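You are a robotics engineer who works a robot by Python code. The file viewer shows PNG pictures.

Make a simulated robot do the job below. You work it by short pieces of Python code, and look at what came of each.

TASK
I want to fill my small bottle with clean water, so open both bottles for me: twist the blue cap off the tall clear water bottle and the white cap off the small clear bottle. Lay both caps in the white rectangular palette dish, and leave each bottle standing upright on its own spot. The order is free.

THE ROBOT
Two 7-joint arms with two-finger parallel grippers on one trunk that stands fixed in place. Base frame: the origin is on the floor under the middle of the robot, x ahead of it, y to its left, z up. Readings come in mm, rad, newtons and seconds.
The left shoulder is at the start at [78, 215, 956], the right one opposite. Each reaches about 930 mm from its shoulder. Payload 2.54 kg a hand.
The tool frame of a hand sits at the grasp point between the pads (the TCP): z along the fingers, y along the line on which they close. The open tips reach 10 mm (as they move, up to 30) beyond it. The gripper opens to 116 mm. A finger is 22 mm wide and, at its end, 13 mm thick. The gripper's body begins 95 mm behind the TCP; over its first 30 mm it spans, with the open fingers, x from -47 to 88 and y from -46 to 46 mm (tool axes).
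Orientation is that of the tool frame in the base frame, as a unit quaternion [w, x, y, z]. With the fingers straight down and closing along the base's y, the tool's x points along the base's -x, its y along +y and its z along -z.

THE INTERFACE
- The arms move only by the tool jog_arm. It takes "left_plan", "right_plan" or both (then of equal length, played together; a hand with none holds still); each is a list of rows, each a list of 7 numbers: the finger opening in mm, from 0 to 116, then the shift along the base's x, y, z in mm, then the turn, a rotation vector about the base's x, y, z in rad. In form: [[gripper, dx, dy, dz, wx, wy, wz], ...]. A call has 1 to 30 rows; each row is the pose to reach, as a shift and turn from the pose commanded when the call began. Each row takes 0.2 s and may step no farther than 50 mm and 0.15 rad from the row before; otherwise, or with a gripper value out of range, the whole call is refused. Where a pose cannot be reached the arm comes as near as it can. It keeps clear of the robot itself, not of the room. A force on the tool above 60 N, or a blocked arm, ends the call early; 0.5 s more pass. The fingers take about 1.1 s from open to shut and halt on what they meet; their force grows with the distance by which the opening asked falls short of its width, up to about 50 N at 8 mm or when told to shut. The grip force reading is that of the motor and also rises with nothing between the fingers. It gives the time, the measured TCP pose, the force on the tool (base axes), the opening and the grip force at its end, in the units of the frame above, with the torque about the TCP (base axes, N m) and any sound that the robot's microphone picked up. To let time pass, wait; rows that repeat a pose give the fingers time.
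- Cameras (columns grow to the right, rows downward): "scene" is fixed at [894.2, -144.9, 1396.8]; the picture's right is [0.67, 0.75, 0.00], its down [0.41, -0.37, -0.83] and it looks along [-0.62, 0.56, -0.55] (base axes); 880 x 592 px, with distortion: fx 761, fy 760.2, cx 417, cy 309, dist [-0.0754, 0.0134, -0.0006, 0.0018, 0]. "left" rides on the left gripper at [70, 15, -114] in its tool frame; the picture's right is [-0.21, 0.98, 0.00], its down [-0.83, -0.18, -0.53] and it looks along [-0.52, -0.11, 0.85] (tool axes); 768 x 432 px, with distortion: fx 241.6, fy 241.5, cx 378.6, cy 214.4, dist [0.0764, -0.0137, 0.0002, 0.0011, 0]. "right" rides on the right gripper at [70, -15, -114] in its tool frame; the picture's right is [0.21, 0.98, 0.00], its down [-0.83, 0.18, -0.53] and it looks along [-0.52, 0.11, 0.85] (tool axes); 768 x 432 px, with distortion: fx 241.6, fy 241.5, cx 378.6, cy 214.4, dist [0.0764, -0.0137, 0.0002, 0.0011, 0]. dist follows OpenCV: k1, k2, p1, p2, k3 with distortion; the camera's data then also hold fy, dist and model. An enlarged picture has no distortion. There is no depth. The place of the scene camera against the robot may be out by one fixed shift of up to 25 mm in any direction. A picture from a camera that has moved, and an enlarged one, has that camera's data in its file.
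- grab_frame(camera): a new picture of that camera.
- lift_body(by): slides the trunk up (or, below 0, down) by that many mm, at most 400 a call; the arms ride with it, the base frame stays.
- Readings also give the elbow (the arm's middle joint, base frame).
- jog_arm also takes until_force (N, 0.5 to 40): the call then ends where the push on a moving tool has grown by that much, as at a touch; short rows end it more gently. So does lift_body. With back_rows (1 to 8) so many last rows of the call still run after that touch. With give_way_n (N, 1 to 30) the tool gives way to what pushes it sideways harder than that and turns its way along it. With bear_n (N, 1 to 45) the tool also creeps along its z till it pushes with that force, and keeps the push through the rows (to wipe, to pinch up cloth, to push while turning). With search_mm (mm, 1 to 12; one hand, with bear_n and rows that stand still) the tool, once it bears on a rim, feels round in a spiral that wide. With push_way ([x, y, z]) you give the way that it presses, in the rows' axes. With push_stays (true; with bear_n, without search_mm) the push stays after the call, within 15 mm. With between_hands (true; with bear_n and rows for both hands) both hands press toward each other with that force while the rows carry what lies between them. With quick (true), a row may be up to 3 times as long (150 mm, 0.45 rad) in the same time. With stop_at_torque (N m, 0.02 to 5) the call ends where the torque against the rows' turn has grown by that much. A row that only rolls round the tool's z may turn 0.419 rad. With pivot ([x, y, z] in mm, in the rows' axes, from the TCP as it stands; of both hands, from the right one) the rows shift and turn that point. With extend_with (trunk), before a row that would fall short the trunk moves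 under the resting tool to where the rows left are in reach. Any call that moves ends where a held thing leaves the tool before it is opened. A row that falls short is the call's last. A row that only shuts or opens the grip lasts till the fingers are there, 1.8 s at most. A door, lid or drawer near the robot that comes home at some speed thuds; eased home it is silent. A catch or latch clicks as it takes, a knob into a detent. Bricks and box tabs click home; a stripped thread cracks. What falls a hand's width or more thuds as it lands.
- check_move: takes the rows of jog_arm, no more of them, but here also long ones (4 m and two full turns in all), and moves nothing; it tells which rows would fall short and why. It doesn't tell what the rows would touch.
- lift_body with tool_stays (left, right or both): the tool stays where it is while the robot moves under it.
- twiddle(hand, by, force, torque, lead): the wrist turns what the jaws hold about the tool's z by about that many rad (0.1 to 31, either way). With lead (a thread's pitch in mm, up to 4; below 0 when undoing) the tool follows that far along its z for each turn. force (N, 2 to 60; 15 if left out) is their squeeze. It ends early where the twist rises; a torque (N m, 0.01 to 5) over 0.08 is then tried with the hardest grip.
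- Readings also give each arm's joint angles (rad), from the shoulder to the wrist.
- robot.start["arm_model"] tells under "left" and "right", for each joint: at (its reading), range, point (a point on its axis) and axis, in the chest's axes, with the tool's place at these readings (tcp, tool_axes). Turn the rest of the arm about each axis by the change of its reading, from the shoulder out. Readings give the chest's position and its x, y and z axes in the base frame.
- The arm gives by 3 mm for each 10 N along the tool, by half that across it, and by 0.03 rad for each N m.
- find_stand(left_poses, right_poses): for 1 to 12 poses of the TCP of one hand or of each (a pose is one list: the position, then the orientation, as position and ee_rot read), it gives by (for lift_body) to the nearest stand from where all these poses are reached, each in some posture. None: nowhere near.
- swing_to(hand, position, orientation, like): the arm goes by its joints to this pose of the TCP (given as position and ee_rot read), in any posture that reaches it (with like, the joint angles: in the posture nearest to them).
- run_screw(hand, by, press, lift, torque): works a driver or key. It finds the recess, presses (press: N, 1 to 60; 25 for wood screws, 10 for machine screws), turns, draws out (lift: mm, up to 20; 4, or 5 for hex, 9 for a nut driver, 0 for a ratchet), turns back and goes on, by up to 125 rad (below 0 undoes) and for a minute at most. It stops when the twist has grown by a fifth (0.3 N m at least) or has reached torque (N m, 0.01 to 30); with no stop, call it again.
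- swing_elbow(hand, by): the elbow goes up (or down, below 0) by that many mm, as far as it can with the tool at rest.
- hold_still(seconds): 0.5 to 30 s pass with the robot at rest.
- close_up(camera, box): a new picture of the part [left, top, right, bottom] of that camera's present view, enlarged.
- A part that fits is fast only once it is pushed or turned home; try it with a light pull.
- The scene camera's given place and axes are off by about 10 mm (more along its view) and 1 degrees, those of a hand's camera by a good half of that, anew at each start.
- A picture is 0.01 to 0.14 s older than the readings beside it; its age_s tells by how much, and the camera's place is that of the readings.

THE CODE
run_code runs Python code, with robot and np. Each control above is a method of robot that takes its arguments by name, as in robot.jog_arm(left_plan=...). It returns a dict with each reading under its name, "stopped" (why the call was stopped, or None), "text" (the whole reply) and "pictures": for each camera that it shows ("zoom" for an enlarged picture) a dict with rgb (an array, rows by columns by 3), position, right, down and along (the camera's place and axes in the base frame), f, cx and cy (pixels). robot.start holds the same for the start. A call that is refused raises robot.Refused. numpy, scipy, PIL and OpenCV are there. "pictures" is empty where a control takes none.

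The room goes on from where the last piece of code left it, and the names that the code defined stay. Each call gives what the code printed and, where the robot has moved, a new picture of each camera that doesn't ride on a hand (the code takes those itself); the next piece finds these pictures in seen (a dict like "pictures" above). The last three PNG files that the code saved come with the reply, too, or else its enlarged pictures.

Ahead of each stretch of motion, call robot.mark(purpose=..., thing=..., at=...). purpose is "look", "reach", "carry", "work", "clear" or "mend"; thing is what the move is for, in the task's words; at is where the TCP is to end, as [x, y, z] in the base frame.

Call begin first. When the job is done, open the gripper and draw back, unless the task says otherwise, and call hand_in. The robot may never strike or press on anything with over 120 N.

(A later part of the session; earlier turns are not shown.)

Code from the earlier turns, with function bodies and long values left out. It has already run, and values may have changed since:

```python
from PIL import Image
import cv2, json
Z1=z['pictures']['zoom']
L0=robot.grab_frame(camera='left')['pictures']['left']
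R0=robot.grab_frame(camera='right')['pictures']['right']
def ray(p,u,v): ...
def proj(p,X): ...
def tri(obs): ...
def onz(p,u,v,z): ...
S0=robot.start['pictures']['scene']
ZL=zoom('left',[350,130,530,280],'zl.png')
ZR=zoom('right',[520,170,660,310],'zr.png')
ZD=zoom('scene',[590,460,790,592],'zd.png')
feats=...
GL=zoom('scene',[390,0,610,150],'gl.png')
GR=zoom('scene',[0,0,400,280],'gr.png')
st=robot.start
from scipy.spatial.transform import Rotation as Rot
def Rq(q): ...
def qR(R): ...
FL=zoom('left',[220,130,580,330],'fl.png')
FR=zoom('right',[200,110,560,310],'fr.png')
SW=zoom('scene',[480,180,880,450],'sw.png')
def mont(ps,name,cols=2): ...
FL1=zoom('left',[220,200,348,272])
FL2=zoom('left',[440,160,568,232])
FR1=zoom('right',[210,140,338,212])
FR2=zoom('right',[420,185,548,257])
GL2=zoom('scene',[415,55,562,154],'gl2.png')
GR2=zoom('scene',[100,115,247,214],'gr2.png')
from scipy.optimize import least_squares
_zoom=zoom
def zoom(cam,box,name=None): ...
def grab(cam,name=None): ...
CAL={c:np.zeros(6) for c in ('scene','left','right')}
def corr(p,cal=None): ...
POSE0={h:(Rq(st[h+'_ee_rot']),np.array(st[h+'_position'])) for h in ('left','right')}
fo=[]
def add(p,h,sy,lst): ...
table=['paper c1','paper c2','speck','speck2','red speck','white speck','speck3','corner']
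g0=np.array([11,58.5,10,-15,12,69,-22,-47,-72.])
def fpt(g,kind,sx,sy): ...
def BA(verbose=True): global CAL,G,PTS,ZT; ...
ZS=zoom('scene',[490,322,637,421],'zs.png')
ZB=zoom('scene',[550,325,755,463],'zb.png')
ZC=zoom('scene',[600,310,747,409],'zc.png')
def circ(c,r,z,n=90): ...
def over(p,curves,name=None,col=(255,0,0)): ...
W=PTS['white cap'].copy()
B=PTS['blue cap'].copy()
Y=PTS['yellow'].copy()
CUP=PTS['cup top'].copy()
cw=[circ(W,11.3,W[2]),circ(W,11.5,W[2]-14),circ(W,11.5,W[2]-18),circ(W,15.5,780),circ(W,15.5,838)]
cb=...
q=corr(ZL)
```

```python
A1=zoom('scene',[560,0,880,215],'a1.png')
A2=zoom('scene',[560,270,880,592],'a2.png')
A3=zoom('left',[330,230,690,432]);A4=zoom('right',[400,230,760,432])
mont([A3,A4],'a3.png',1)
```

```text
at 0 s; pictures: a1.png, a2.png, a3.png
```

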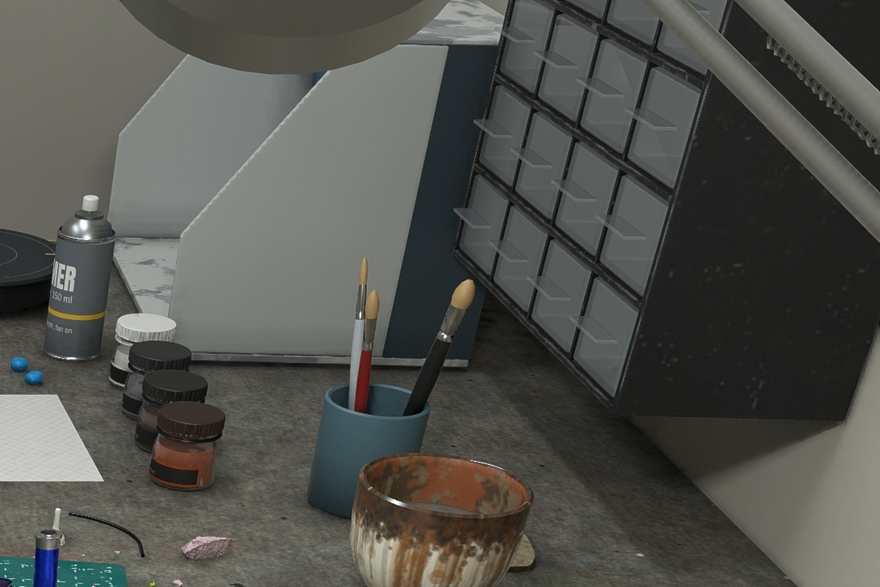

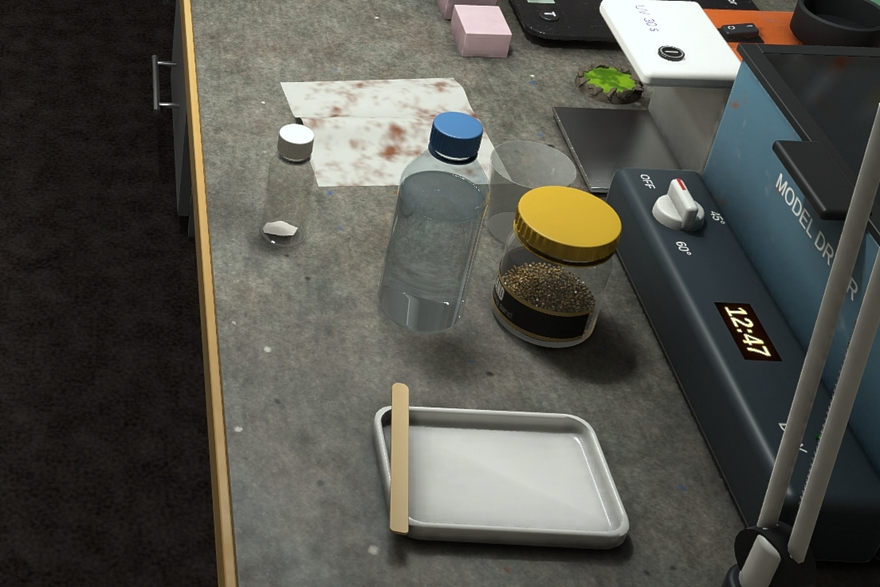

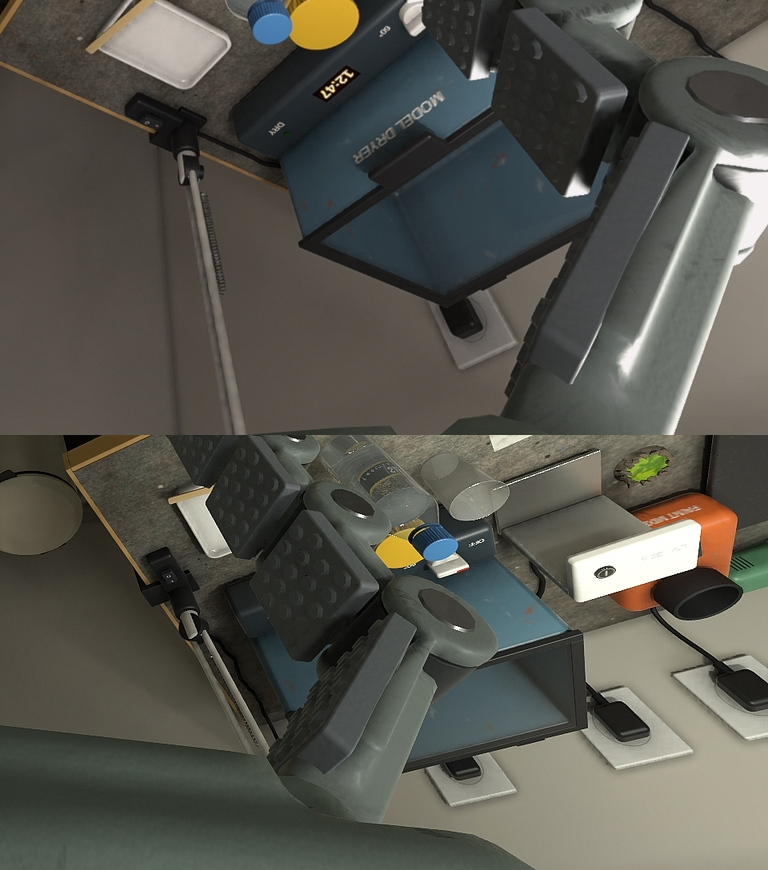

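```python
def T(obs): return tri([(corr(p),u,v) for p,u,v in obs])
LB,e=T([(A2,762,548),(A3,191,172),(A4,193,190)]);print('lamp knuckle',LB,e)
def plane(p,a,b):
    q=corr(p);o,d1=ray(q,*a);_,d2=ray(q,*b);n=np.cross(d1,d2);return n/np.linalg.norm(n),o
n1,o1=plane(A2,(768,522),(878,140));n2,o2=plane(A3,(193,195),(231,430));n3,o3=plane(A4,(197,210),(250,315))
u,s,vt=np.linalg.svd(np.array([n1,n2,n3]));d=vt[2]*np.sign(vt[2][2]);print('dir',d.round(3).tolist(),s.tolist())
for a,b in ((n1,n2),(n1,n3),(n2,n3)):
    c=np.cross(a,b);c/=np.linalg.norm(c);print((c*np.sign(c[2])).round(3).tolist())
q=corr(A1)
for uv in [(280,0),(280,73),(118,0),(448,0),(665,0),(880,225)]:
    o,dd=ray(q,*uv);print(uv,[ (o+dd*t).round(0).tolist() for t in (500,600,700,800,900,1000)])
print('dryer top corner',T([(A2,737,45),(A4,582,196)]))
print('handle',T([(A2,822,205),(A3,370,176)]))
print('DRY',T([(A2,788,432),(A3,276,128)]), 'clock',T([(A2,747,332),(A3,335,82)]))
q=corr(A2);print('dryer foot',onz(q,745,520,779),onz(q,625,270,779))
```

```text
lamp knuckle [793.5 417.3 850.5] [2.0462402815357508, 4.513033940673092, 4.263584540703258]
dir [-0.103, 0.034, 0.994] [1.327190924337433, 1.1129042389178032, 0.0028991990507351174]
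[-0.101, 0.032, 0.994]
[-0.103, 0.037, 0.994]
[-0.108, 0.032, 0.994]
(280, 0) [[614.0, 287.0, 1320.0], [563.0, 371.0, 1304.0], [512.0, 455.0, 1288.0], [461.0, 540.0, 1271.0], [409.0, 624.0, 1255.0], [358.0, 709.0, 1239.0]]
(280, 73) [[618.0, 286.0, 1305.0], [567.0, 370.0, 1286.0], [517.0, 454.0, 1267.0], [467.0, 538.0, 1248.0], [416.0, 623.0, 1229.0], [366.0, 707.0, 1209.0]]
(118, 0) [[585.0, 267.0, 1318.0], [528.0, 348.0, 1302.0], [471.0, 428.0, 1285.0], [414.0, 508.0, 1269.0], [357.0, 589.0, 1252.0], [300.0, 669.0, 1236.0]]
(448, 0) [[645.0, 304.0, 1322.0], [599.0, 392.0, 1306.0], [554.0, 480.0, 1291.0], [509.0, 568.0, 1275.0], [464.0, 656.0, 1259.0], [419.0, 743.0, 1243.0]]
(665, 0) [[683.0, 322.0, 1325.0], [646.0, 414.0, 1310.0], [608.0, 505.0, 1295.0], [571.0, 597.0, 1280.0], [534.0, 688.0, 1265.0], [496.0, 780.0, 1249.0]]
(880, 225) [[734.0, 332.0, 1287.0], [707.0, 426.0, 1264.0], [680.0, 519.0, 1242.0], [653.0, 613.0, 1219.0], [626.0, 707.0, 1196.0], [599.0, 800.0, 1174.0]]
dryer top corner (array([613.8, 729.7, 931.8]), [0.20030162475446792, 0.20030162475439295])
handle (array([725.1, 583.6, 936.9]), [1.4971707035865536, 1.4971707035862556])
DRY (array([765. , 521.3, 835. ]), [0.0016149036848003948, 0.0016149036845101367]) clock (array([713.3, 587.2, 830.8]), [0.758301282625777, 0.7583012826256798])
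dryer foot [766.5 501.4 779. ] [614.9 651.5 779. ]
at 0 s; pictures: none, as the robot has not moved
```

```python
A5=zoom('scene',[733,0,880,99],'a5.png')
A6=zoom('scene',[733,420,880,519],'a6.png')
A7=zoom('left',[360,340,488,412]);A8=zoom('right',[440,305,568,377])
A9=zoom('left',[350,262,478,334])
mont([A7,A8,A9],'a7.png',1)
```

```text
at 0 s; pictures: a5.png, a6.png, a7.png
```

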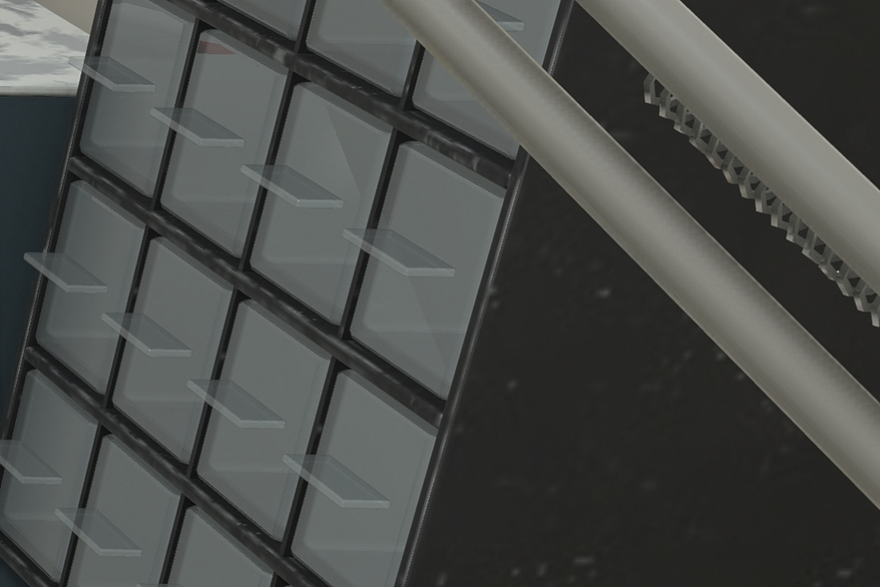

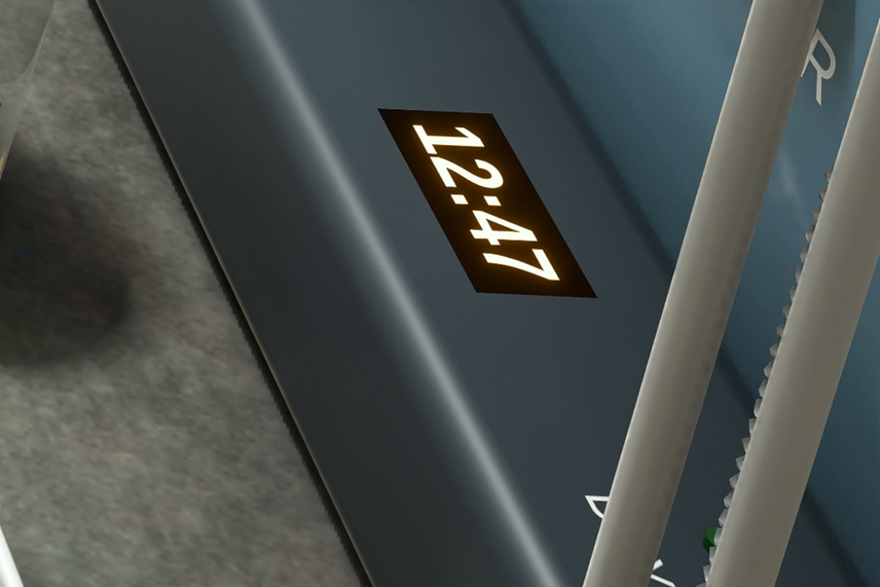

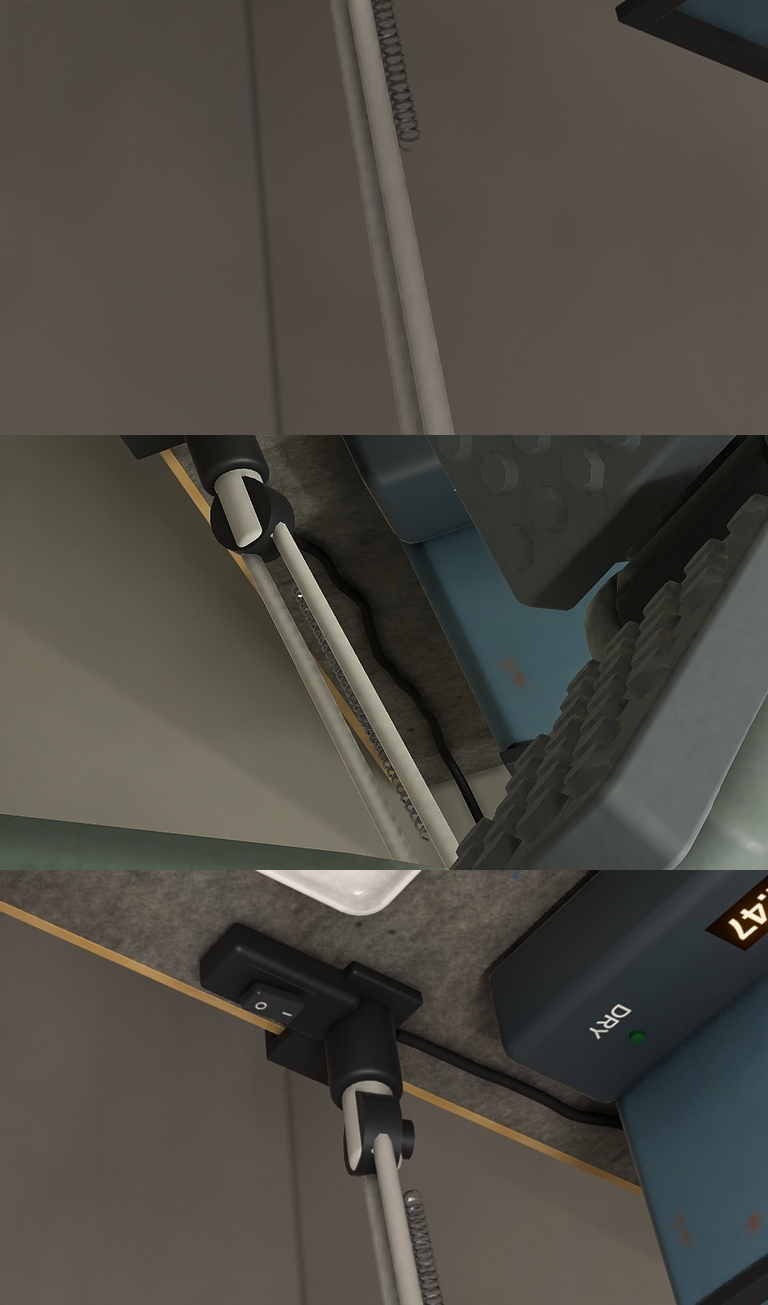

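```python
def line_at(planes,zs):
    out=[]
    for z in zs:
        A=np.array([n[:2] for n,o in planes]);b=np.array([n@o-n[2]*z for n,o in planes])
        xy,*_=np.linalg.lstsq(A,b,rcond=None);out.append(np.r_[xy,z]);print(np.r_[xy,z],A@xy-b)
    return np.array(out)
r1=line_at([plane(A6,(788,0),(615,587)),plane(A7,(359,0),(438,434)),plane(A8,(283,100),(453,420))],[900,1000,1100,1250])
r2=line_at([plane(A6,(870,175),(746,587)),plane(A7,(342,0),(414,434)),plane(A8,(256,125),(403,423))],[900,1000,1100,1250])
dv=(r1-r2)[:3].mean(0);print('az',np.degrees(np.arctan2(dv[1],dv[0])))
# rod diameter
def angw(p,a1,a2,b):
    n,o=plane(p,a1,a2);return abs(ray(corr(p),*b)[1]@n)
o=corr(A6)['position']
w=angw(A6,(754,0),(584,587),(822,0));dd=ray(corr(A6),788,0)[1]
t=(r1[1][1]-o[1])/dd[1];print('rod dia',w*t,o+dd*t);D=w*t
for b,c in (((470,0),(447,22)),((880,402),(845,428))):
    w=angw(A5,(383,0),(880,510),b);dd=ray(corr(A5),*c)[1];print('upper rod',o+dd*D/w)
```

```text
[784.6 423.8 900. ] [ 0.1 -0.1  0.2]
[ 774.7  428.  1000. ] [ 0. -0.  0.]
[ 764.8  432.2 1100. ] [-0.1  0.1 -0.1]
[ 749.9  438.6 1250. ] [-0.2  0.2 -0.3]
[802.  417.3 900. ] [ 0.2 -0.2  0.3]
[ 791.8  420.8 1000. ] [-0.2  0.2 -0.2]
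[ 781.5  424.3 1100. ] [-0.5  0.7 -0.7]
[ 766.2  429.5 1250. ] [-1.   1.3 -1.5]
az 157.1300854596976
rod dia 7.623384666533535 [ 773.5  428.  1013.5]
upper rod [ 596.4  542.8 1286.1]
upper rod [ 695.8  444.7 1264.5]
at 0 s; pictures: none, as the robot has not moved
```

```python
from scipy.spatial.transform import Slerp
from scipy.interpolate import splprep, splev
AM=st['arm_model']
def fk(h,q,chest=None):
    m=AM[h];R=np.eye(3);t=np.zeros(3);pts=[]
    c=np.array(st['chest position'] if chest is None else chest)
    for i in range(7):
        p=np.array(m['point'][i]);a=np.array(m['axis'][i]);pts.append(R@p+t+c)
        Ri=Rot.from_rotvec(a*(q[i]-m['at'][i])).as_matrix()
        t=R@(p-Ri@p)+t;R=R@Ri
    return R@np.array(m['tcp'])+t+c,R@np.array(m['tool_axes']).T,np.array(pts)
def ik(h,P,R,q0):
    lo,hi=np.array(AM[h]['range']).T;q0=np.clip(q0,lo+1e-4,hi-1e-4)
    def f(q):
        p,r,_=fk(h,q);return np.r_[p-P,200*Rot.from_matrix(r@R.T).as_rotvec(),1.0*(q-q0)]
    s=least_squares(f,q0,bounds=(lo,hi));return s.x,np.linalg.norm(s.fun[:6])
def side(az,pitch):
    a,p=np.radians([az,pitch]);z=np.array([np.cos(a)*np.cos(p),np.sin(a)*np.cos(p),-np.sin(p)])
    x=np.array([np.cos(a)*np.sin(p),np.sin(a)*np.sin(p),np.cos(p)]);return np.c_[x,np.cross(z,x),z]
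def down(az): return side(az,90)   # az: where the tool's x (camera side) points
CMD={h:[POSE0[h][1].copy(),POSE0[h][0].copy(),116.] for h in POSE0}
def bez(P,s):
    P=[np.array(p,float) for p in P]
    while len(P)>1: P=[(1-s)*a+s*b for a,b in zip(P,P[1:])]
    return P[0]
def prof(n,a=0.25):
    t=np.linspace(0,1,2001);v=np.clip(np.minimum(t,1-t)/a,0,1);s=np.cumsum(v);s/=s[-1]
    return np.interp(np.arange(1,n+1)/n,t,s)
def path(h,ctrl,R=None,g=None,n=10,rot_end=1.0,g_span=(0,1)):
    p0,R0_,g0_=CMD[h];R=R0_ if R is None else R;g=g0_ if g is None else g
    ss=np.linspace(0,1,300);C=np.array([bez([p0]+list(ctrl),s) for s in ss])
    L=np.r_[0,np.cumsum(np.linalg.norm(np.diff(C,axis=0),axis=1))]+ss*1e-9;L/=L[-1]
    w=Rot.from_matrix(R@R0_.T).as_rotvec();out=[]
    for s in prof(n):
        p=np.array([np.interp(s,L,C[:,k]) for k in range(3)])
        gs=np.clip((s-g_span[0])/(g_span[1]-g_span[0]),0,1)
        out.append((p,Rot.from_rotvec(w*min(1,s/rot_end)).as_matrix()@R0_,g0_+(g-g0_)*gs))
    return out
def rows(h,poses):
    p0,R0_,_=CMD[h]
    return [[float(g)]+[float(x) for x in np.r_[p-p0,Rot.from_matrix(R@R0_.T).as_rotvec()]] for p,R,g in poses]
def plans(left=None,right=None):
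    kw={}
    if left: kw['left_plan']=rows('left',left)
    if right: kw['right_plan']=rows('right',right)
    return kw
LAST=st
def go(left=None,right=None,**k):
    global LAST
    r=robot.jog_arm(**plans(left,right),**k);LAST=r
    for h,p in (('left',left),('right',right)):
        if p:
            CMD[h]=[p[-1][0].copy(),p[-1][1].copy(),p[-1][2]]
            if r['stopped']: CMD[h][:2]=[np.array(r[h+'_position']),Rq(r[h+'_ee_rot'])]
    print(r['text']);return r
def sim(h,poses,q=None,every=3):
    q=np.array(LAST[h+'_joint angles'] if q is None else q)
    for i,(p,R,g) in enumerate(poses):
        q,e=ik(h,p,R,q)
        if i%every==0 or i==len(poses)-1:
            pts=fk(h,q)[2];print(i,p,q.round(2).tolist(),round(e,1),'elbow',pts[3],'wrist',pts[5])
    return q
RS=side(62,15);GS=np.array([W[0],W[1],813])-17*RS[:,2]
preS=GS-75*RS[:,2]
pr=path('right',[[380,150,1080],preS-130*RS[:,2]+[0,0,20],preS],RS,64,n=22)
pl=path('left',[[338,440,1000],[368,460,945]],down(180),52,n=22)
qr=sim('right',pr);ql=sim('left',pl)
print(robot.check_move(**plans(pl,pr))['text'])
```

```text
0 [ 333.7   30.1 1153.7] [2.47, 0.21, -1.38, 1.37, -0.68, 2.0, -1.67] 0.0 elbow [ 289.6 -270.1 1230.2] wrist [ 334.7   27.9 1388.6]
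3 [ 343.9   64.3 1130.3] [2.43, 0.21, -1.41, 1.39, -0.66, 1.85, -1.53] 0.0 elbow [ 303.  -268.4 1219.6] wrist [ 358.2   35.5 1363.1]
6 [ 353.7  131.8 1075.9] [2.33, 0.23, -1.48, 1.54, -0.65, 1.46, -1.24] 0.0 elbow [ 326.7 -275.6 1195.7] wrist [ 381.7   46.  1292.9]
9 [ 356.1  201.7 1013.7] [2.27, 0.24, -1.59, 1.75, -0.72, 0.96, -0.9] 0.0 elbow [ 342.6 -278.7 1177.3] wrist [ 377.6   59.3 1199.4]
12 [357.2 271.2 950.8] [2.38, 0.11, -1.86, 1.91, -0.81, 0.3, -0.47] 0.0 elbow [ 324.7 -235.4 1204.2] wrist [ 351.1   86.3 1095.7]
15 [363.3 342.5 890.5] [2.61, -0.3, -2.14, 1.93, -0.4, -0.4, -0.29] 0.0 elbow [ 254.   -95.5 1234.2] wrist [313.4 136.6 992.1]
18 [379.2 403.  848. ] [2.18, -0.4, -2.01, 1.78, 0.17, -0.72, -0.9] 0.0 elbow [ 340.8  -62.6 1130. ] wrist [287.2 198.5 918. ]
21 [388.8 423.8 836.8] [1.92, -0.4, -1.93, 1.69, 0.2, -0.84, -1.12] 0.0 elbow [ 376.   -62.  1057.9] wrist [282.1 223.4 897.6]
0 [ 338.6  440.6 1137.7] [0.23, 2.41, 0.18, 1.46, 2.42, -2.01, 0.06] 0.0 elbow [  36.7  445.4 1216. ] wrist [ 339.1  440.6 1372.7]
3 [ 338.7  440.6 1121.2] [0.26, 2.38, 0.16, 1.51, 2.41, -1.98, 0.08] 0.0 elbow [  32.1  452.1 1209.1] wrist [ 339.1  440.6 1356.2]
6 [ 339.5  441.2 1087.4] [0.3, 2.34, 0.11, 1.62, 2.38, -1.91, 0.12] 0.0 elbow [  25.1  465.2 1194.7] wrist [ 339.9  441.2 1322.4]
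9 [ 342.   442.7 1051.3] [0.34, 2.28, 0.06, 1.72, 2.33, -1.85, 0.15] 0.0 elbow [  20.9  478.2 1179.2] wrist [ 342.3  442.8 1286.3]
12 [ 346.5  445.7 1015.4] [0.36, 2.23, -0.0, 1.8, 2.29, -1.79, 0.18] 0.0 elbow [  20.1  489.9 1164.3] wrist [ 346.7  445.7 1250.4]
15 [354.1 450.8 980.4] [0.37, 2.19, -0.06, 1.85, 2.23, -1.73, 0.2] 0.0 elbow [  23.5  500.3 1150.8] wrist [ 354.3  450.8 1215.4]
18 [363.8 457.2 953.5] [0.36, 2.15, -0.1, 1.87, 2.18, -1.68, 0.2] 0.0 elbow [  30.3  507.7 1141.3] wrist [ 363.8  457.2 1188.5]
21 [368. 460. 945.] [0.34, 2.14, -0.11, 1.87, 2.17, -1.66, 0.2] 0.0 elbow [  33.6  509.9 1138.6] wrist [ 368.  460. 1180.]
every row is in reach
at 0 s; pictures: scene
```

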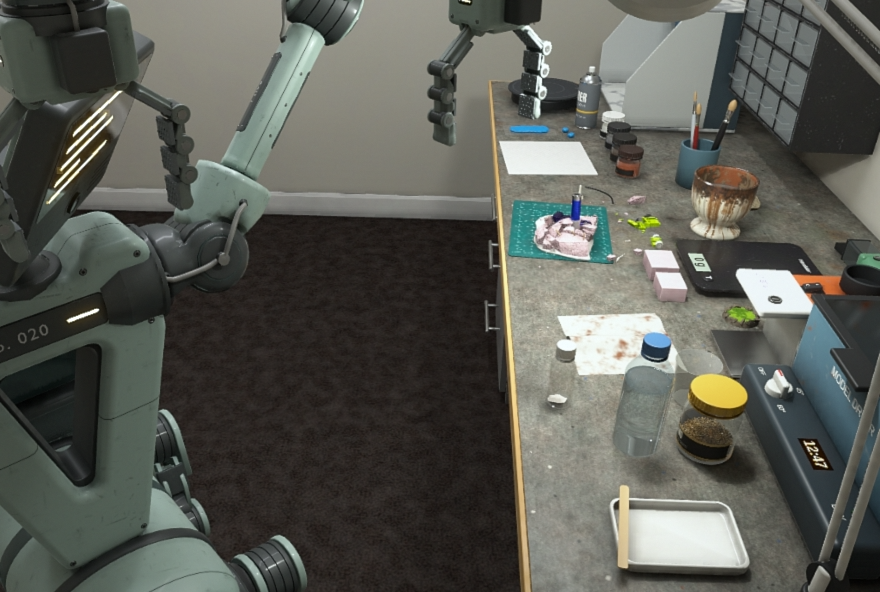

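```python
LAMP=np.array([452,565,1250.])
def lampclr(p):
    dh=max(0,np.hypot(*(p[:2]-LAMP[:2]))-72);dz=max(0,LAMP[2]-p[2]);return np.hypot(dh,dz)
preW=np.array([W[0],W[1],925.])
pl=path('left',[[338,440,1000],[345,445,945],preW],down(180),44,n=22)
print([round(lampclr(p+[0,0,235])) for p,_,_ in pl])
ql=sim('left',pl)
print(robot.check_move(**plans(pl,pr))['text'])
RT=side(57,15);GT=np.array([B[0],B[1],840])-15*RT[:,2];preT=GT-85*RT[:,2]
gW=np.array([W[0],W[1],886]);gB=np.array([B[0],B[1],947]);D=down(180)
seqL=pl[1::2]+[(preW,D,44),(gW,D,24),(gW,down(270),24),(gW,D,24),(preW,D,24),(np.array([520,430,925]),D,24),(np.array([680,430,900]),D,24),(np.array([680,430,815]),D,24),(np.array([680,430,815]),D,24),(np.array([680,430,815]),D,24),(np.array([660,440,970]),D,44),(gB+[0,0,25],D,44),(gB,D,30),(gB,down(270),30)]
seqR=pr[1::2]+[(GS,RS,32)]*7+[(preS,RS,64),(preT,RT,80)]+[(GT,RT,56)]*5
print(robot.check_move(**plans(seqL,seqR))['text'])
sim('right',seqR[-8:],qr,1);sim('left',seqL[-14:],ql,1);
```

```text
[96, 96, 96, 96, 96, 96, 95, 94, 92, 90, 87, 85, 84, 84, 83, 83, 84, 86, 87, 89, 90, 90]
0 [ 338.6  440.6 1137.3] [0.23, 2.41, 0.18, 1.46, 2.42, -2.01, 0.06] 0.0 elbow [  36.7  445.8 1215.6] wrist [ 339.1  440.6 1372.3]
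3 [ 338.6  440.6 1114.8] [0.27, 2.37, 0.15, 1.54, 2.4, -1.97, 0.09] 0.0 elbow [  30.5  454.9 1206.1] wrist [ 339.   440.6 1349.8]
6 [ 339.6  441.2 1068.8] [0.32, 2.31, 0.08, 1.68, 2.36, -1.88, 0.14] 0.0 elbow [  21.8  472.3 1186.2] wrist [ 339.9  441.2 1303.8]
9 [ 344.1  444.2 1019.8] [0.37, 2.24, 0.0, 1.79, 2.29, -1.8, 0.18] 0.0 elbow [  18.8  488.8 1165.4] wrist [ 344.4  444.3 1254.8]
12 [358.3 453.8 973.8] [0.36, 2.18, -0.07, 1.85, 2.22, -1.72, 0.19] 0.0 elbow [  26.8  502.5 1148.3] wrist [ 358.5  453.8 1208.8]
15 [388.4 474.1 941.3] [0.25, 2.13, -0.06, 1.8, 2.15, -1.65, 0.16] 0.0 elbow [  51.9  511.  1140.3] wrist [ 388.6  474.1 1176.3]
18 [419.6 494.9 927.9] [0.1, 2.12, -0.0, 1.69, 2.13, -1.6, 0.1] 0.0 elbow [  80.1  511.7 1141. ] wrist [ 419.7  495.  1162.9]
21 [430.5 502.2 925. ] [0.04, 2.13, 0.02, 1.64, 2.13, -1.59, 0.07] 0.0 elbow [  90.5  510.8 1142. ] wrist [ 430.5  502.3 1160. ]
every row is in reach
right hand would fall short: row 12, 13, 14, 15, 16, 17, 18, 21, 22, 23, 24, 25 (row 12: joint 2 at its end (1 is at the shoulder); short by 11.0 mm and 0.0 rad; no clear posture reaches the last pose from here; with extend_with the robot looks for a place from which the rows are in reach)
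0 [422.8 487.7 817.4] [1.25, -0.4, -1.57, 1.39, 0.15, -0.74, -1.96] 10.7 elbow [376.6 -60.8 857.5] wrist [323.3 275.  874.9]
1 [388.8 423.8 836.8] [1.27, -0.29, -1.56, 1.69, 0.15, -0.96, -1.94] 0.0 elbow [392.5 -96.3 857.6] wrist [282.2 223.4 897.6]
2 [488.8 429.4 865.9] [1.36, -0.29, -1.48, 1.47, 0.27, -0.83, -2.01] 0.0 elbow [400.9 -97.4 888.2] wrist [365.1 239.  926.7]
3 [533.5 498.3 843.9] [1.41, -0.4, -1.57, 1.14, 0.3, -0.54, -1.96] 24.8 elbow [388.1 -60.8 904.2] wrist [418.  278.3 899.3]
4 [533.5 498.3 843.9] [1.41, -0.4, -1.57, 1.14, 0.3, -0.54, -1.96] 24.8 elbow [388.1 -60.8 904.2] wrist [418.  278.3 899.3]
5 [533.5 498.3 843.9] [1.41, -0.4, -1.57, 1.14, 0.3, -0.54, -1.96] 24.8 elbow [388.1 -60.8 904.2] wrist [418.  278.3 899.3]
6 [533.5 498.3 843.9] [1.41, -0.4, -1.57, 1.14, 0.3, -0.54, -1.96] 24.8 elbow [388.1 -60.8 904.2] wrist [418.  278.3 899.3]
7 [533.5 498.3 843.9] [1.41, -0.4, -1.57, 1.14, 0.3, -0.54, -1.96] 24.8 elbow [388.1 -60.8 904.2] wrist [418.  278.3 899.3]
0 [430.5 502.2 925. ] [0.04, 2.13, 0.02, 1.64, 2.13, -1.59, 0.07] 0.0 elbow [  90.5  510.8 1142. ] wrist [ 430.5  502.3 1160. ]
1 [430.5 502.2 886. ] [0.04, 2.08, -0.03, 1.7, 2.08, -1.52, 0.1] 0.0 elbow [  90.4  519.7 1127.1] wrist [ 430.5  502.3 1121. ]
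2 [430.5 502.2 886. ] [-0.04, 2.42, -0.28, 1.7, 2.43, -1.25, 1.45] 0.0 elbow [ 107.3  449.  1214.4] wrist [ 430.5  502.3 1121. ]
3 [430.5 502.2 886. ] [0.03, 2.17, -0.1, 1.7, 2.16, -1.44, 0.05] 0.0 elbow [  91.4  503.6 1153. ] wrist [ 430.5  502.3 1121. ]
4 [430.5 502.2 925. ] [0.04, 2.21, -0.06, 1.64, 2.21, -1.52, 0.03] 0.0 elbow [  90.   494.8 1165.4] wrist [ 430.5  502.3 1160. ]
5 [520 430 925] [-0.33, 2.4, 0.19, 1.5, 2.38, -1.42, 0.09] 0.0 elbow [ 181.8  446.7 1196.7] wrist [ 520.  430. 1160.]
6 [680 430 900] [-1.03, 2.57, 0.76, 0.68, 2.22, -1.64, -0.06] 0.0 elbow [ 343.3  393.1 1099. ] wrist [ 680.  430. 1135.]
7 [680 430 815] [-1.1, 2.5, 0.74, 0.84, 2.2, -1.47, -0.0] 0.0 elbow [ 340.6  413.8 1074.1] wrist [ 680.  430. 1050.]
8 [680 430 815] [-1.1, 2.5, 0.74, 0.84, 2.2, -1.47, -0.0] 0.0 elbow [ 340.6  413.9 1074.2] wrist [ 680.  430. 1050.]
9 [680 430 815] [-1.1, 2.5, 0.74, 0.84, 2.2, -1.47, -0.0] 0.0 elbow [ 340.6  413.9 1074.2] wrist [ 680.  430. 1050.]
10 [660 440 970] [-0.98, 2.57, 0.89, 0.59, 2.1, -1.81, -0.1] 0.0 elbow [ 335.1  391.6 1114.8] wrist [ 660.  440. 1205.]
11 [541.4 510.4 972. ] [-0.66, 2.16, 0.84, 1.13, 1.95, -1.84, 0.02] 0.0 elbow [ 214.9  497.1 1110.8] wrist [ 541.4  510.4 1207. ]
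12 [541.4 510.4 947. ] [-0.67, 2.12, 0.83, 1.19, 1.94, -1.79, 0.04] 0.0 elbow [ 210.7  504.5 1100.5] wrist [ 541.4  510.4 1182. ]
13 [541.4 510.4 947. ] [-0.59, 2.17, 0.66, 1.19, 2.03, -1.73, 1.58] 0.0 elbow [ 206.9  496.2 1119.1] wrist [ 541.4  510.4 1182. ]
at 0 s; pictures: scene
```

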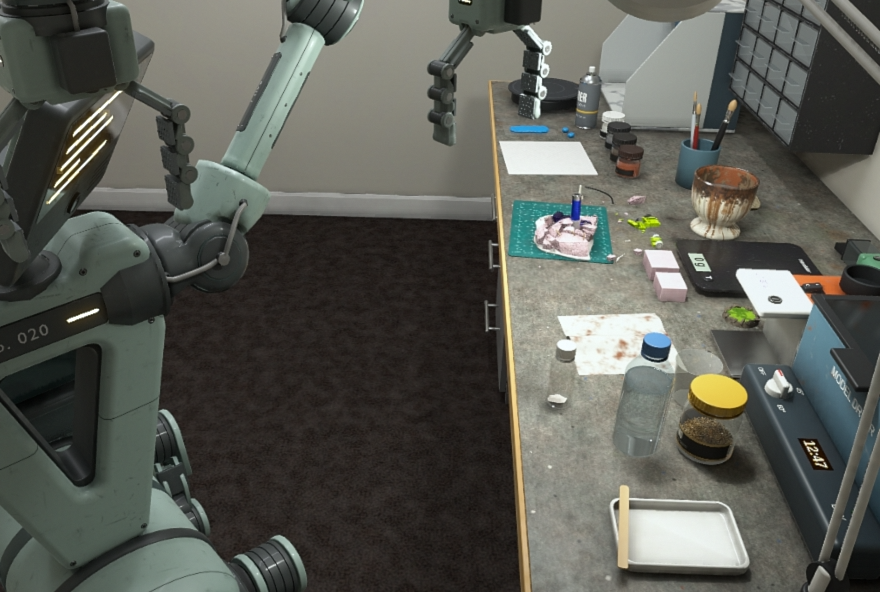

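```python
from scipy.optimize import minimize
def maxreach(c,R,dz=0):
    lo,hi=np.array(AM['right']['range']).T
    ch=np.array(st['chest position'])+[0,0,dz]
    def f(x):
        p,r,_=fk('right',x[:7],ch);return np.r_[p-(c-x[7]*R[:,2]),300*Rot.from_matrix(r@R.T).as_rotvec(),0.02*(x[7]+100)]
    s=least_squares(f,[1.35,-0.35,-1.57,1.1,0.3,-0.3,-1.9,30],bounds=(np.r_[lo,-100],np.r_[hi,200]));return s.x
for name,c in (('small',np.array([W[0],W[1],815])),('tall',np.array([B[0],B[1],850]))):
    for dz in (0,-60):
        for pitch in (3,7,12):
            print(name,dz,pitch,[(az,round(float(maxreach(c,side(az,pitch),dz)[7]),1)) for az in (65,70,75,80,85,90)])
print(maxreach(np.array([B[0],B[1],850]),side(73,5)).round(2).tolist())
print(maxreach(np.array([W[0],W[1],815]),side(75,10)).round(2).tolist())
```

```text
small 0 3 [(65, 12.9), (70, 2.4), (75, -4.1), (80, -7.9), (85, -8.6), (90, -6.7)]
small 0 7 [(65, 15.4), (70, 4.3), (75, -2.9), (80, -6.8), (85, -7.9), (90, -6.2)]
small 0 12 [(65, 20.6), (70, 8.4), (75, 0.6), (80, -3.8), (85, -5.2), (90, -3.7)]
small -60 3 [(65, 16.5), (70, 4.1), (75, -4.0), (80, -8.7), (85, -10.3), (90, -9.2)]
small -60 7 [(65, 19.0), (70, 6.0), (75, -2.5), (80, -7.3), (85, -9.2), (90, -8.2)]
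small -60 12 [(65, 23.6), (70, 9.9), (75, 1.1), (80, -4.0), (85, -6.0), (90, -5.2)]
tall 0 3 [(65, 24.2), (70, 19.3), (75, 17.9), (80, 19.9), (85, 25.3), (90, 34.9)]
tall 0 7 [(65, 25.2), (70, 20.1), (75, 18.5), (80, 20.2), (85, 25.5), (90, 34.8)]
tall 0 12 [(65, 28.4), (70, 23.0), (75, 21.3), (80, 22.8), (85, 28.0), (90, 37.2)]
tall -60 3 [(65, 22.7), (70, 17.3), (75, 15.5), (80, 16.9), (85, 21.9), (90, 30.9)]
tall -60 7 [(65, 24.1), (70, 18.7), (75, 16.7), (80, 18.2), (85, 23.1), (90, 32.0)]
tall -60 12 [(65, 26.2), (70, 22.4), (75, 20.4), (80, 21.8), (85, 26.8), (90, 35.9)]
[1.36, -0.4, -1.57, 0.98, 0.2, -0.12, -1.97, 18.23]
[1.24, -0.4, -1.57, 1.24, 0.22, -0.38, -2.09, -1.04]
at 0 s; pictures: none, as the robot has not moved
```

```python
RS=side(79,12);GS=np.array([W[0],W[1],815])-14*RS[:,2];preS=GS-70*RS[:,2]
pr=path('right',[[400,120,1060],preS-130*RS[:,2]+[0,0,20],preS],RS,60,n=22)
qr=sim('right',pr)
print(robot.check_move(**plans(pl,pr))['text'])
for az,pitch,z,d in [(75,5,850,22),(75,5,850,20),(75,5,850,18),(75,5,850,16),(75,5,860,18),(75,5,860,16),(75,5,850,12)]:
    RT=side(az,pitch);GT=np.array([B[0],B[1],z])-d*RT[:,2];preT=GT-75*RT[:,2]
    seqR=pr[1::2]+[(GS,RS,32),(preS,RS,64),(preT,RT,80),(GT-20*RT[:,2],RT,80),(GT,RT,56)]
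    print(az,pitch,z,d,robot.check_move(**plans(None,seqR))['text'])
print(robot.find_stand(right_poses=[list(GS)+qR(RS),list(np.array([B[0],B[1],850])-17*RT[:,2])+qR(RT)])['text'])
```

```text
0 [ 334.1   29.6 1153.2] [2.47, 0.21, -1.38, 1.37, -0.69, 2.0, -1.67] 0.0 elbow [ 289.9 -270.4 1229.8] wrist [ 335.4   27.6 1388.2]
3 [ 350.6   57.4 1124.7] [2.4, 0.22, -1.42, 1.4, -0.66, 1.86, -1.57] 0.0 elbow [ 308.3 -271.6 1214.3] wrist [ 369.1   31.4 1357.5]
6 [ 372.5  117.8 1064.2] [2.27, 0.23, -1.48, 1.49, -0.65, 1.53, -1.35] 0.0 elbow [ 341.3 -277.4 1179.1] wrist [ 415.5   38.8 1281.3]
9 [386.2 185.8 999.7] [2.13, 0.24, -1.56, 1.63, -0.68, 1.1, -1.12] 0.0 elbow [ 369.8 -280.  1139.5] wrist [ 436.6   50.8 1185.2]
12 [395.  257.  937.8] [2.03, 0.19, -1.7, 1.74, -0.75, 0.61, -0.89] 0.0 elbow [ 390.6 -262.3 1107.9] wrist [ 432.3   74.6 1081.2]
15 [402.4 332.5 881. ] [2.03, 0.0, -1.93, 1.76, -0.71, 0.02, -0.67] 0.0 elbow [ 395.4 -197.7 1103.8] wrist [408.2 118.3 977.6]
18 [410.7 398.2 842.5] [1.97, -0.23, -2.05, 1.66, -0.5, -0.38, -0.62] 0.0 elbow [ 391.5 -118.2 1078.6] wrist [380.4 173.1 902.6]
21 [414.8 421.6 832.5] [1.93, -0.31, -2.07, 1.59, -0.44, -0.47, -0.62] 0.0 elbow [ 389.   -92.8 1060.9] wrist [370.9 195.9 881.3]
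every row is in reach
75 5 850 22 every row is in reach
75 5 850 20 every row is in reach
75 5 850 18 every row is in reach
75 5 850 16 every row is in reach
75 5 860 18 every row is in reach
75 5 860 16 every row is in reach
75 5 850 12 every row is in reach
by: -100.0
at 0 s; pictures: scene
```

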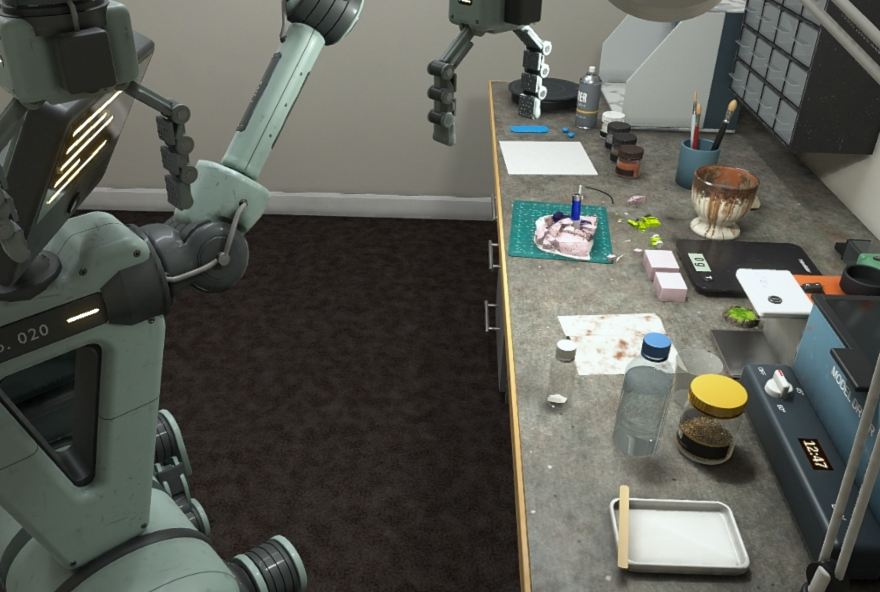

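```python
robot.mark(purpose='reach',thing='small clear bottle and its white cap',at=[float(x) for x in GS])
r=go(pl,pr)
def pose(h,r=None):
    r=r or LAST;return (Rq(r[h+'_ee_rot']),np.array(r[h+'_position']))
P1={h:pose(h) for h in ('left','right')}
L1=grab('left');R1=grab('right');mont([L1,R1],'h.png',1)
S1=zoom('scene',[440,240,740,442],'s1.png')
```

```text
time_s: 5.0
left_position: [431.6, 502.0, 925.8]
left_ee_rot: [0.003, -0.001, 1.0, 0.0]
left_ft_force: [0.0, 0.7, -0.1]
left_wrist_torque: [0.02, -0.04, -0.01]
left_gripper_width: 44.0
left_grasp_force: 0.1
left_joint angles: [0.044, 2.119, 0.037, 1.648, 2.122, -1.6, 0.086]
left_elbow: [88.9, 514.2, 1139.1]
right_position: [413.2, 421.6, 832.0]
right_ee_rot: [-0.401, 0.599, 0.495, 0.485]
right_ft_force: [0.5, -0.5, -0.5]
right_wrist_torque: [0.02, -0.04, -0.02]
right_gripper_width: 59.5
right_grasp_force: 0.0
right_joint angles: [1.911, -0.297, -2.056, 1.6, -0.433, -0.464, -0.644]
right_elbow: [393.3, -95.6, 1056.5]
left joints allow a turn about the tool's z of: [3.142, -3.142]
right joints allow a turn about the tool's z of: [6.283, -2.618]
trunk travel left (down, up): [-192.0, 97.0]
chest position: [48.0, -1.0, 955.5]
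chest axes: [[1.0, 0.0, 0.0], [0.0, 1.0, 0.0], [0.0, 0.0, 1.0]]
at 5 s; pictures: scene, h.png, s1.png
```

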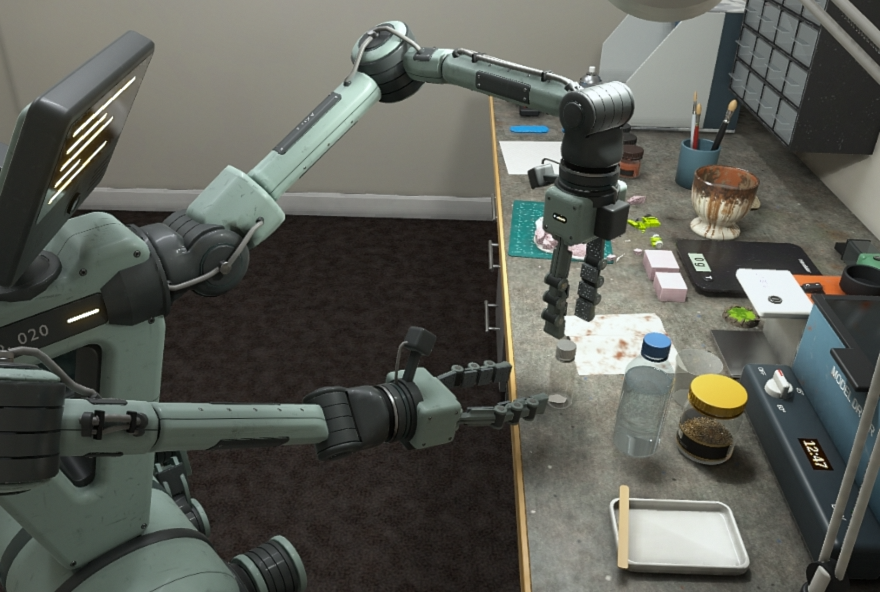

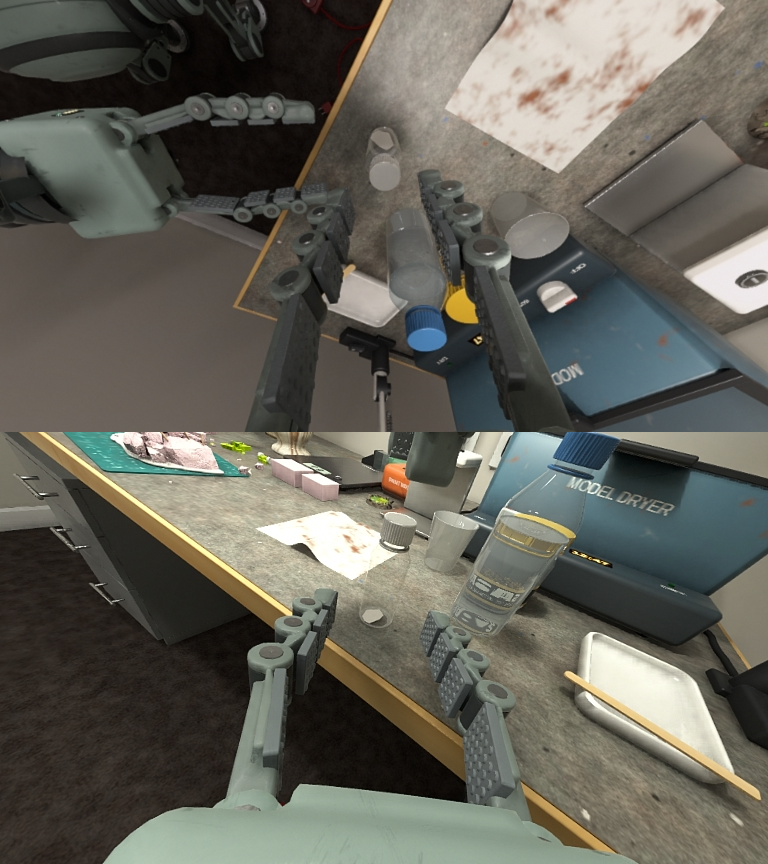

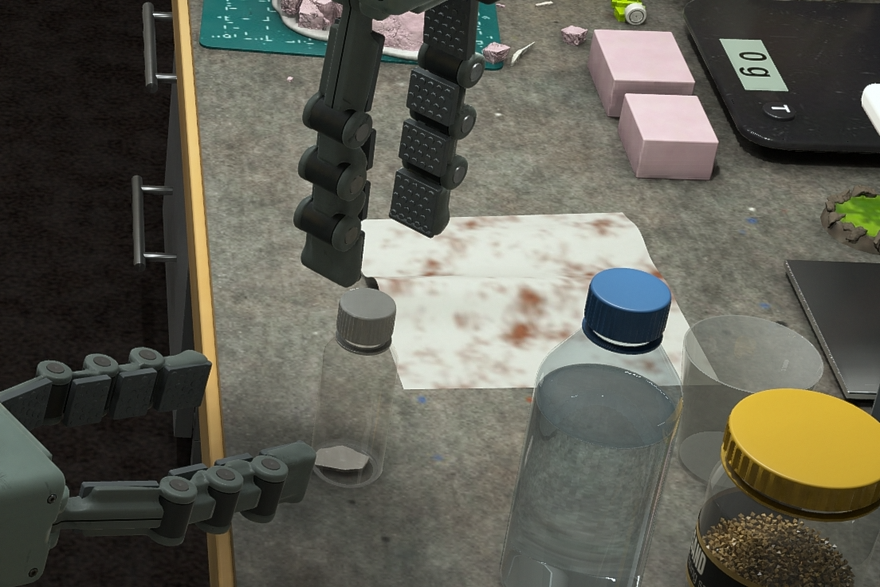

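```python
L1a=zoom('left',[310,100,523,220]);L1b=zoom('left',[290,250,503,370])
R1a=zoom('right',[280,70,540,216]);R1b=zoom('right',[460,0,690,130])
mont([L1a,L1b,R1a,R1b],'h.png',2)
S1b=zoom('scene',[500,270,647,369],'s1.png')
mont([over(L1a,cw+cb),over(L1b,cw+cb),over(R1a,cw+cb),over(R1b,cw+cb)],'h2.png',2)
```

```text
at 5 s; pictures: h.png, s1.png, h2.png
```

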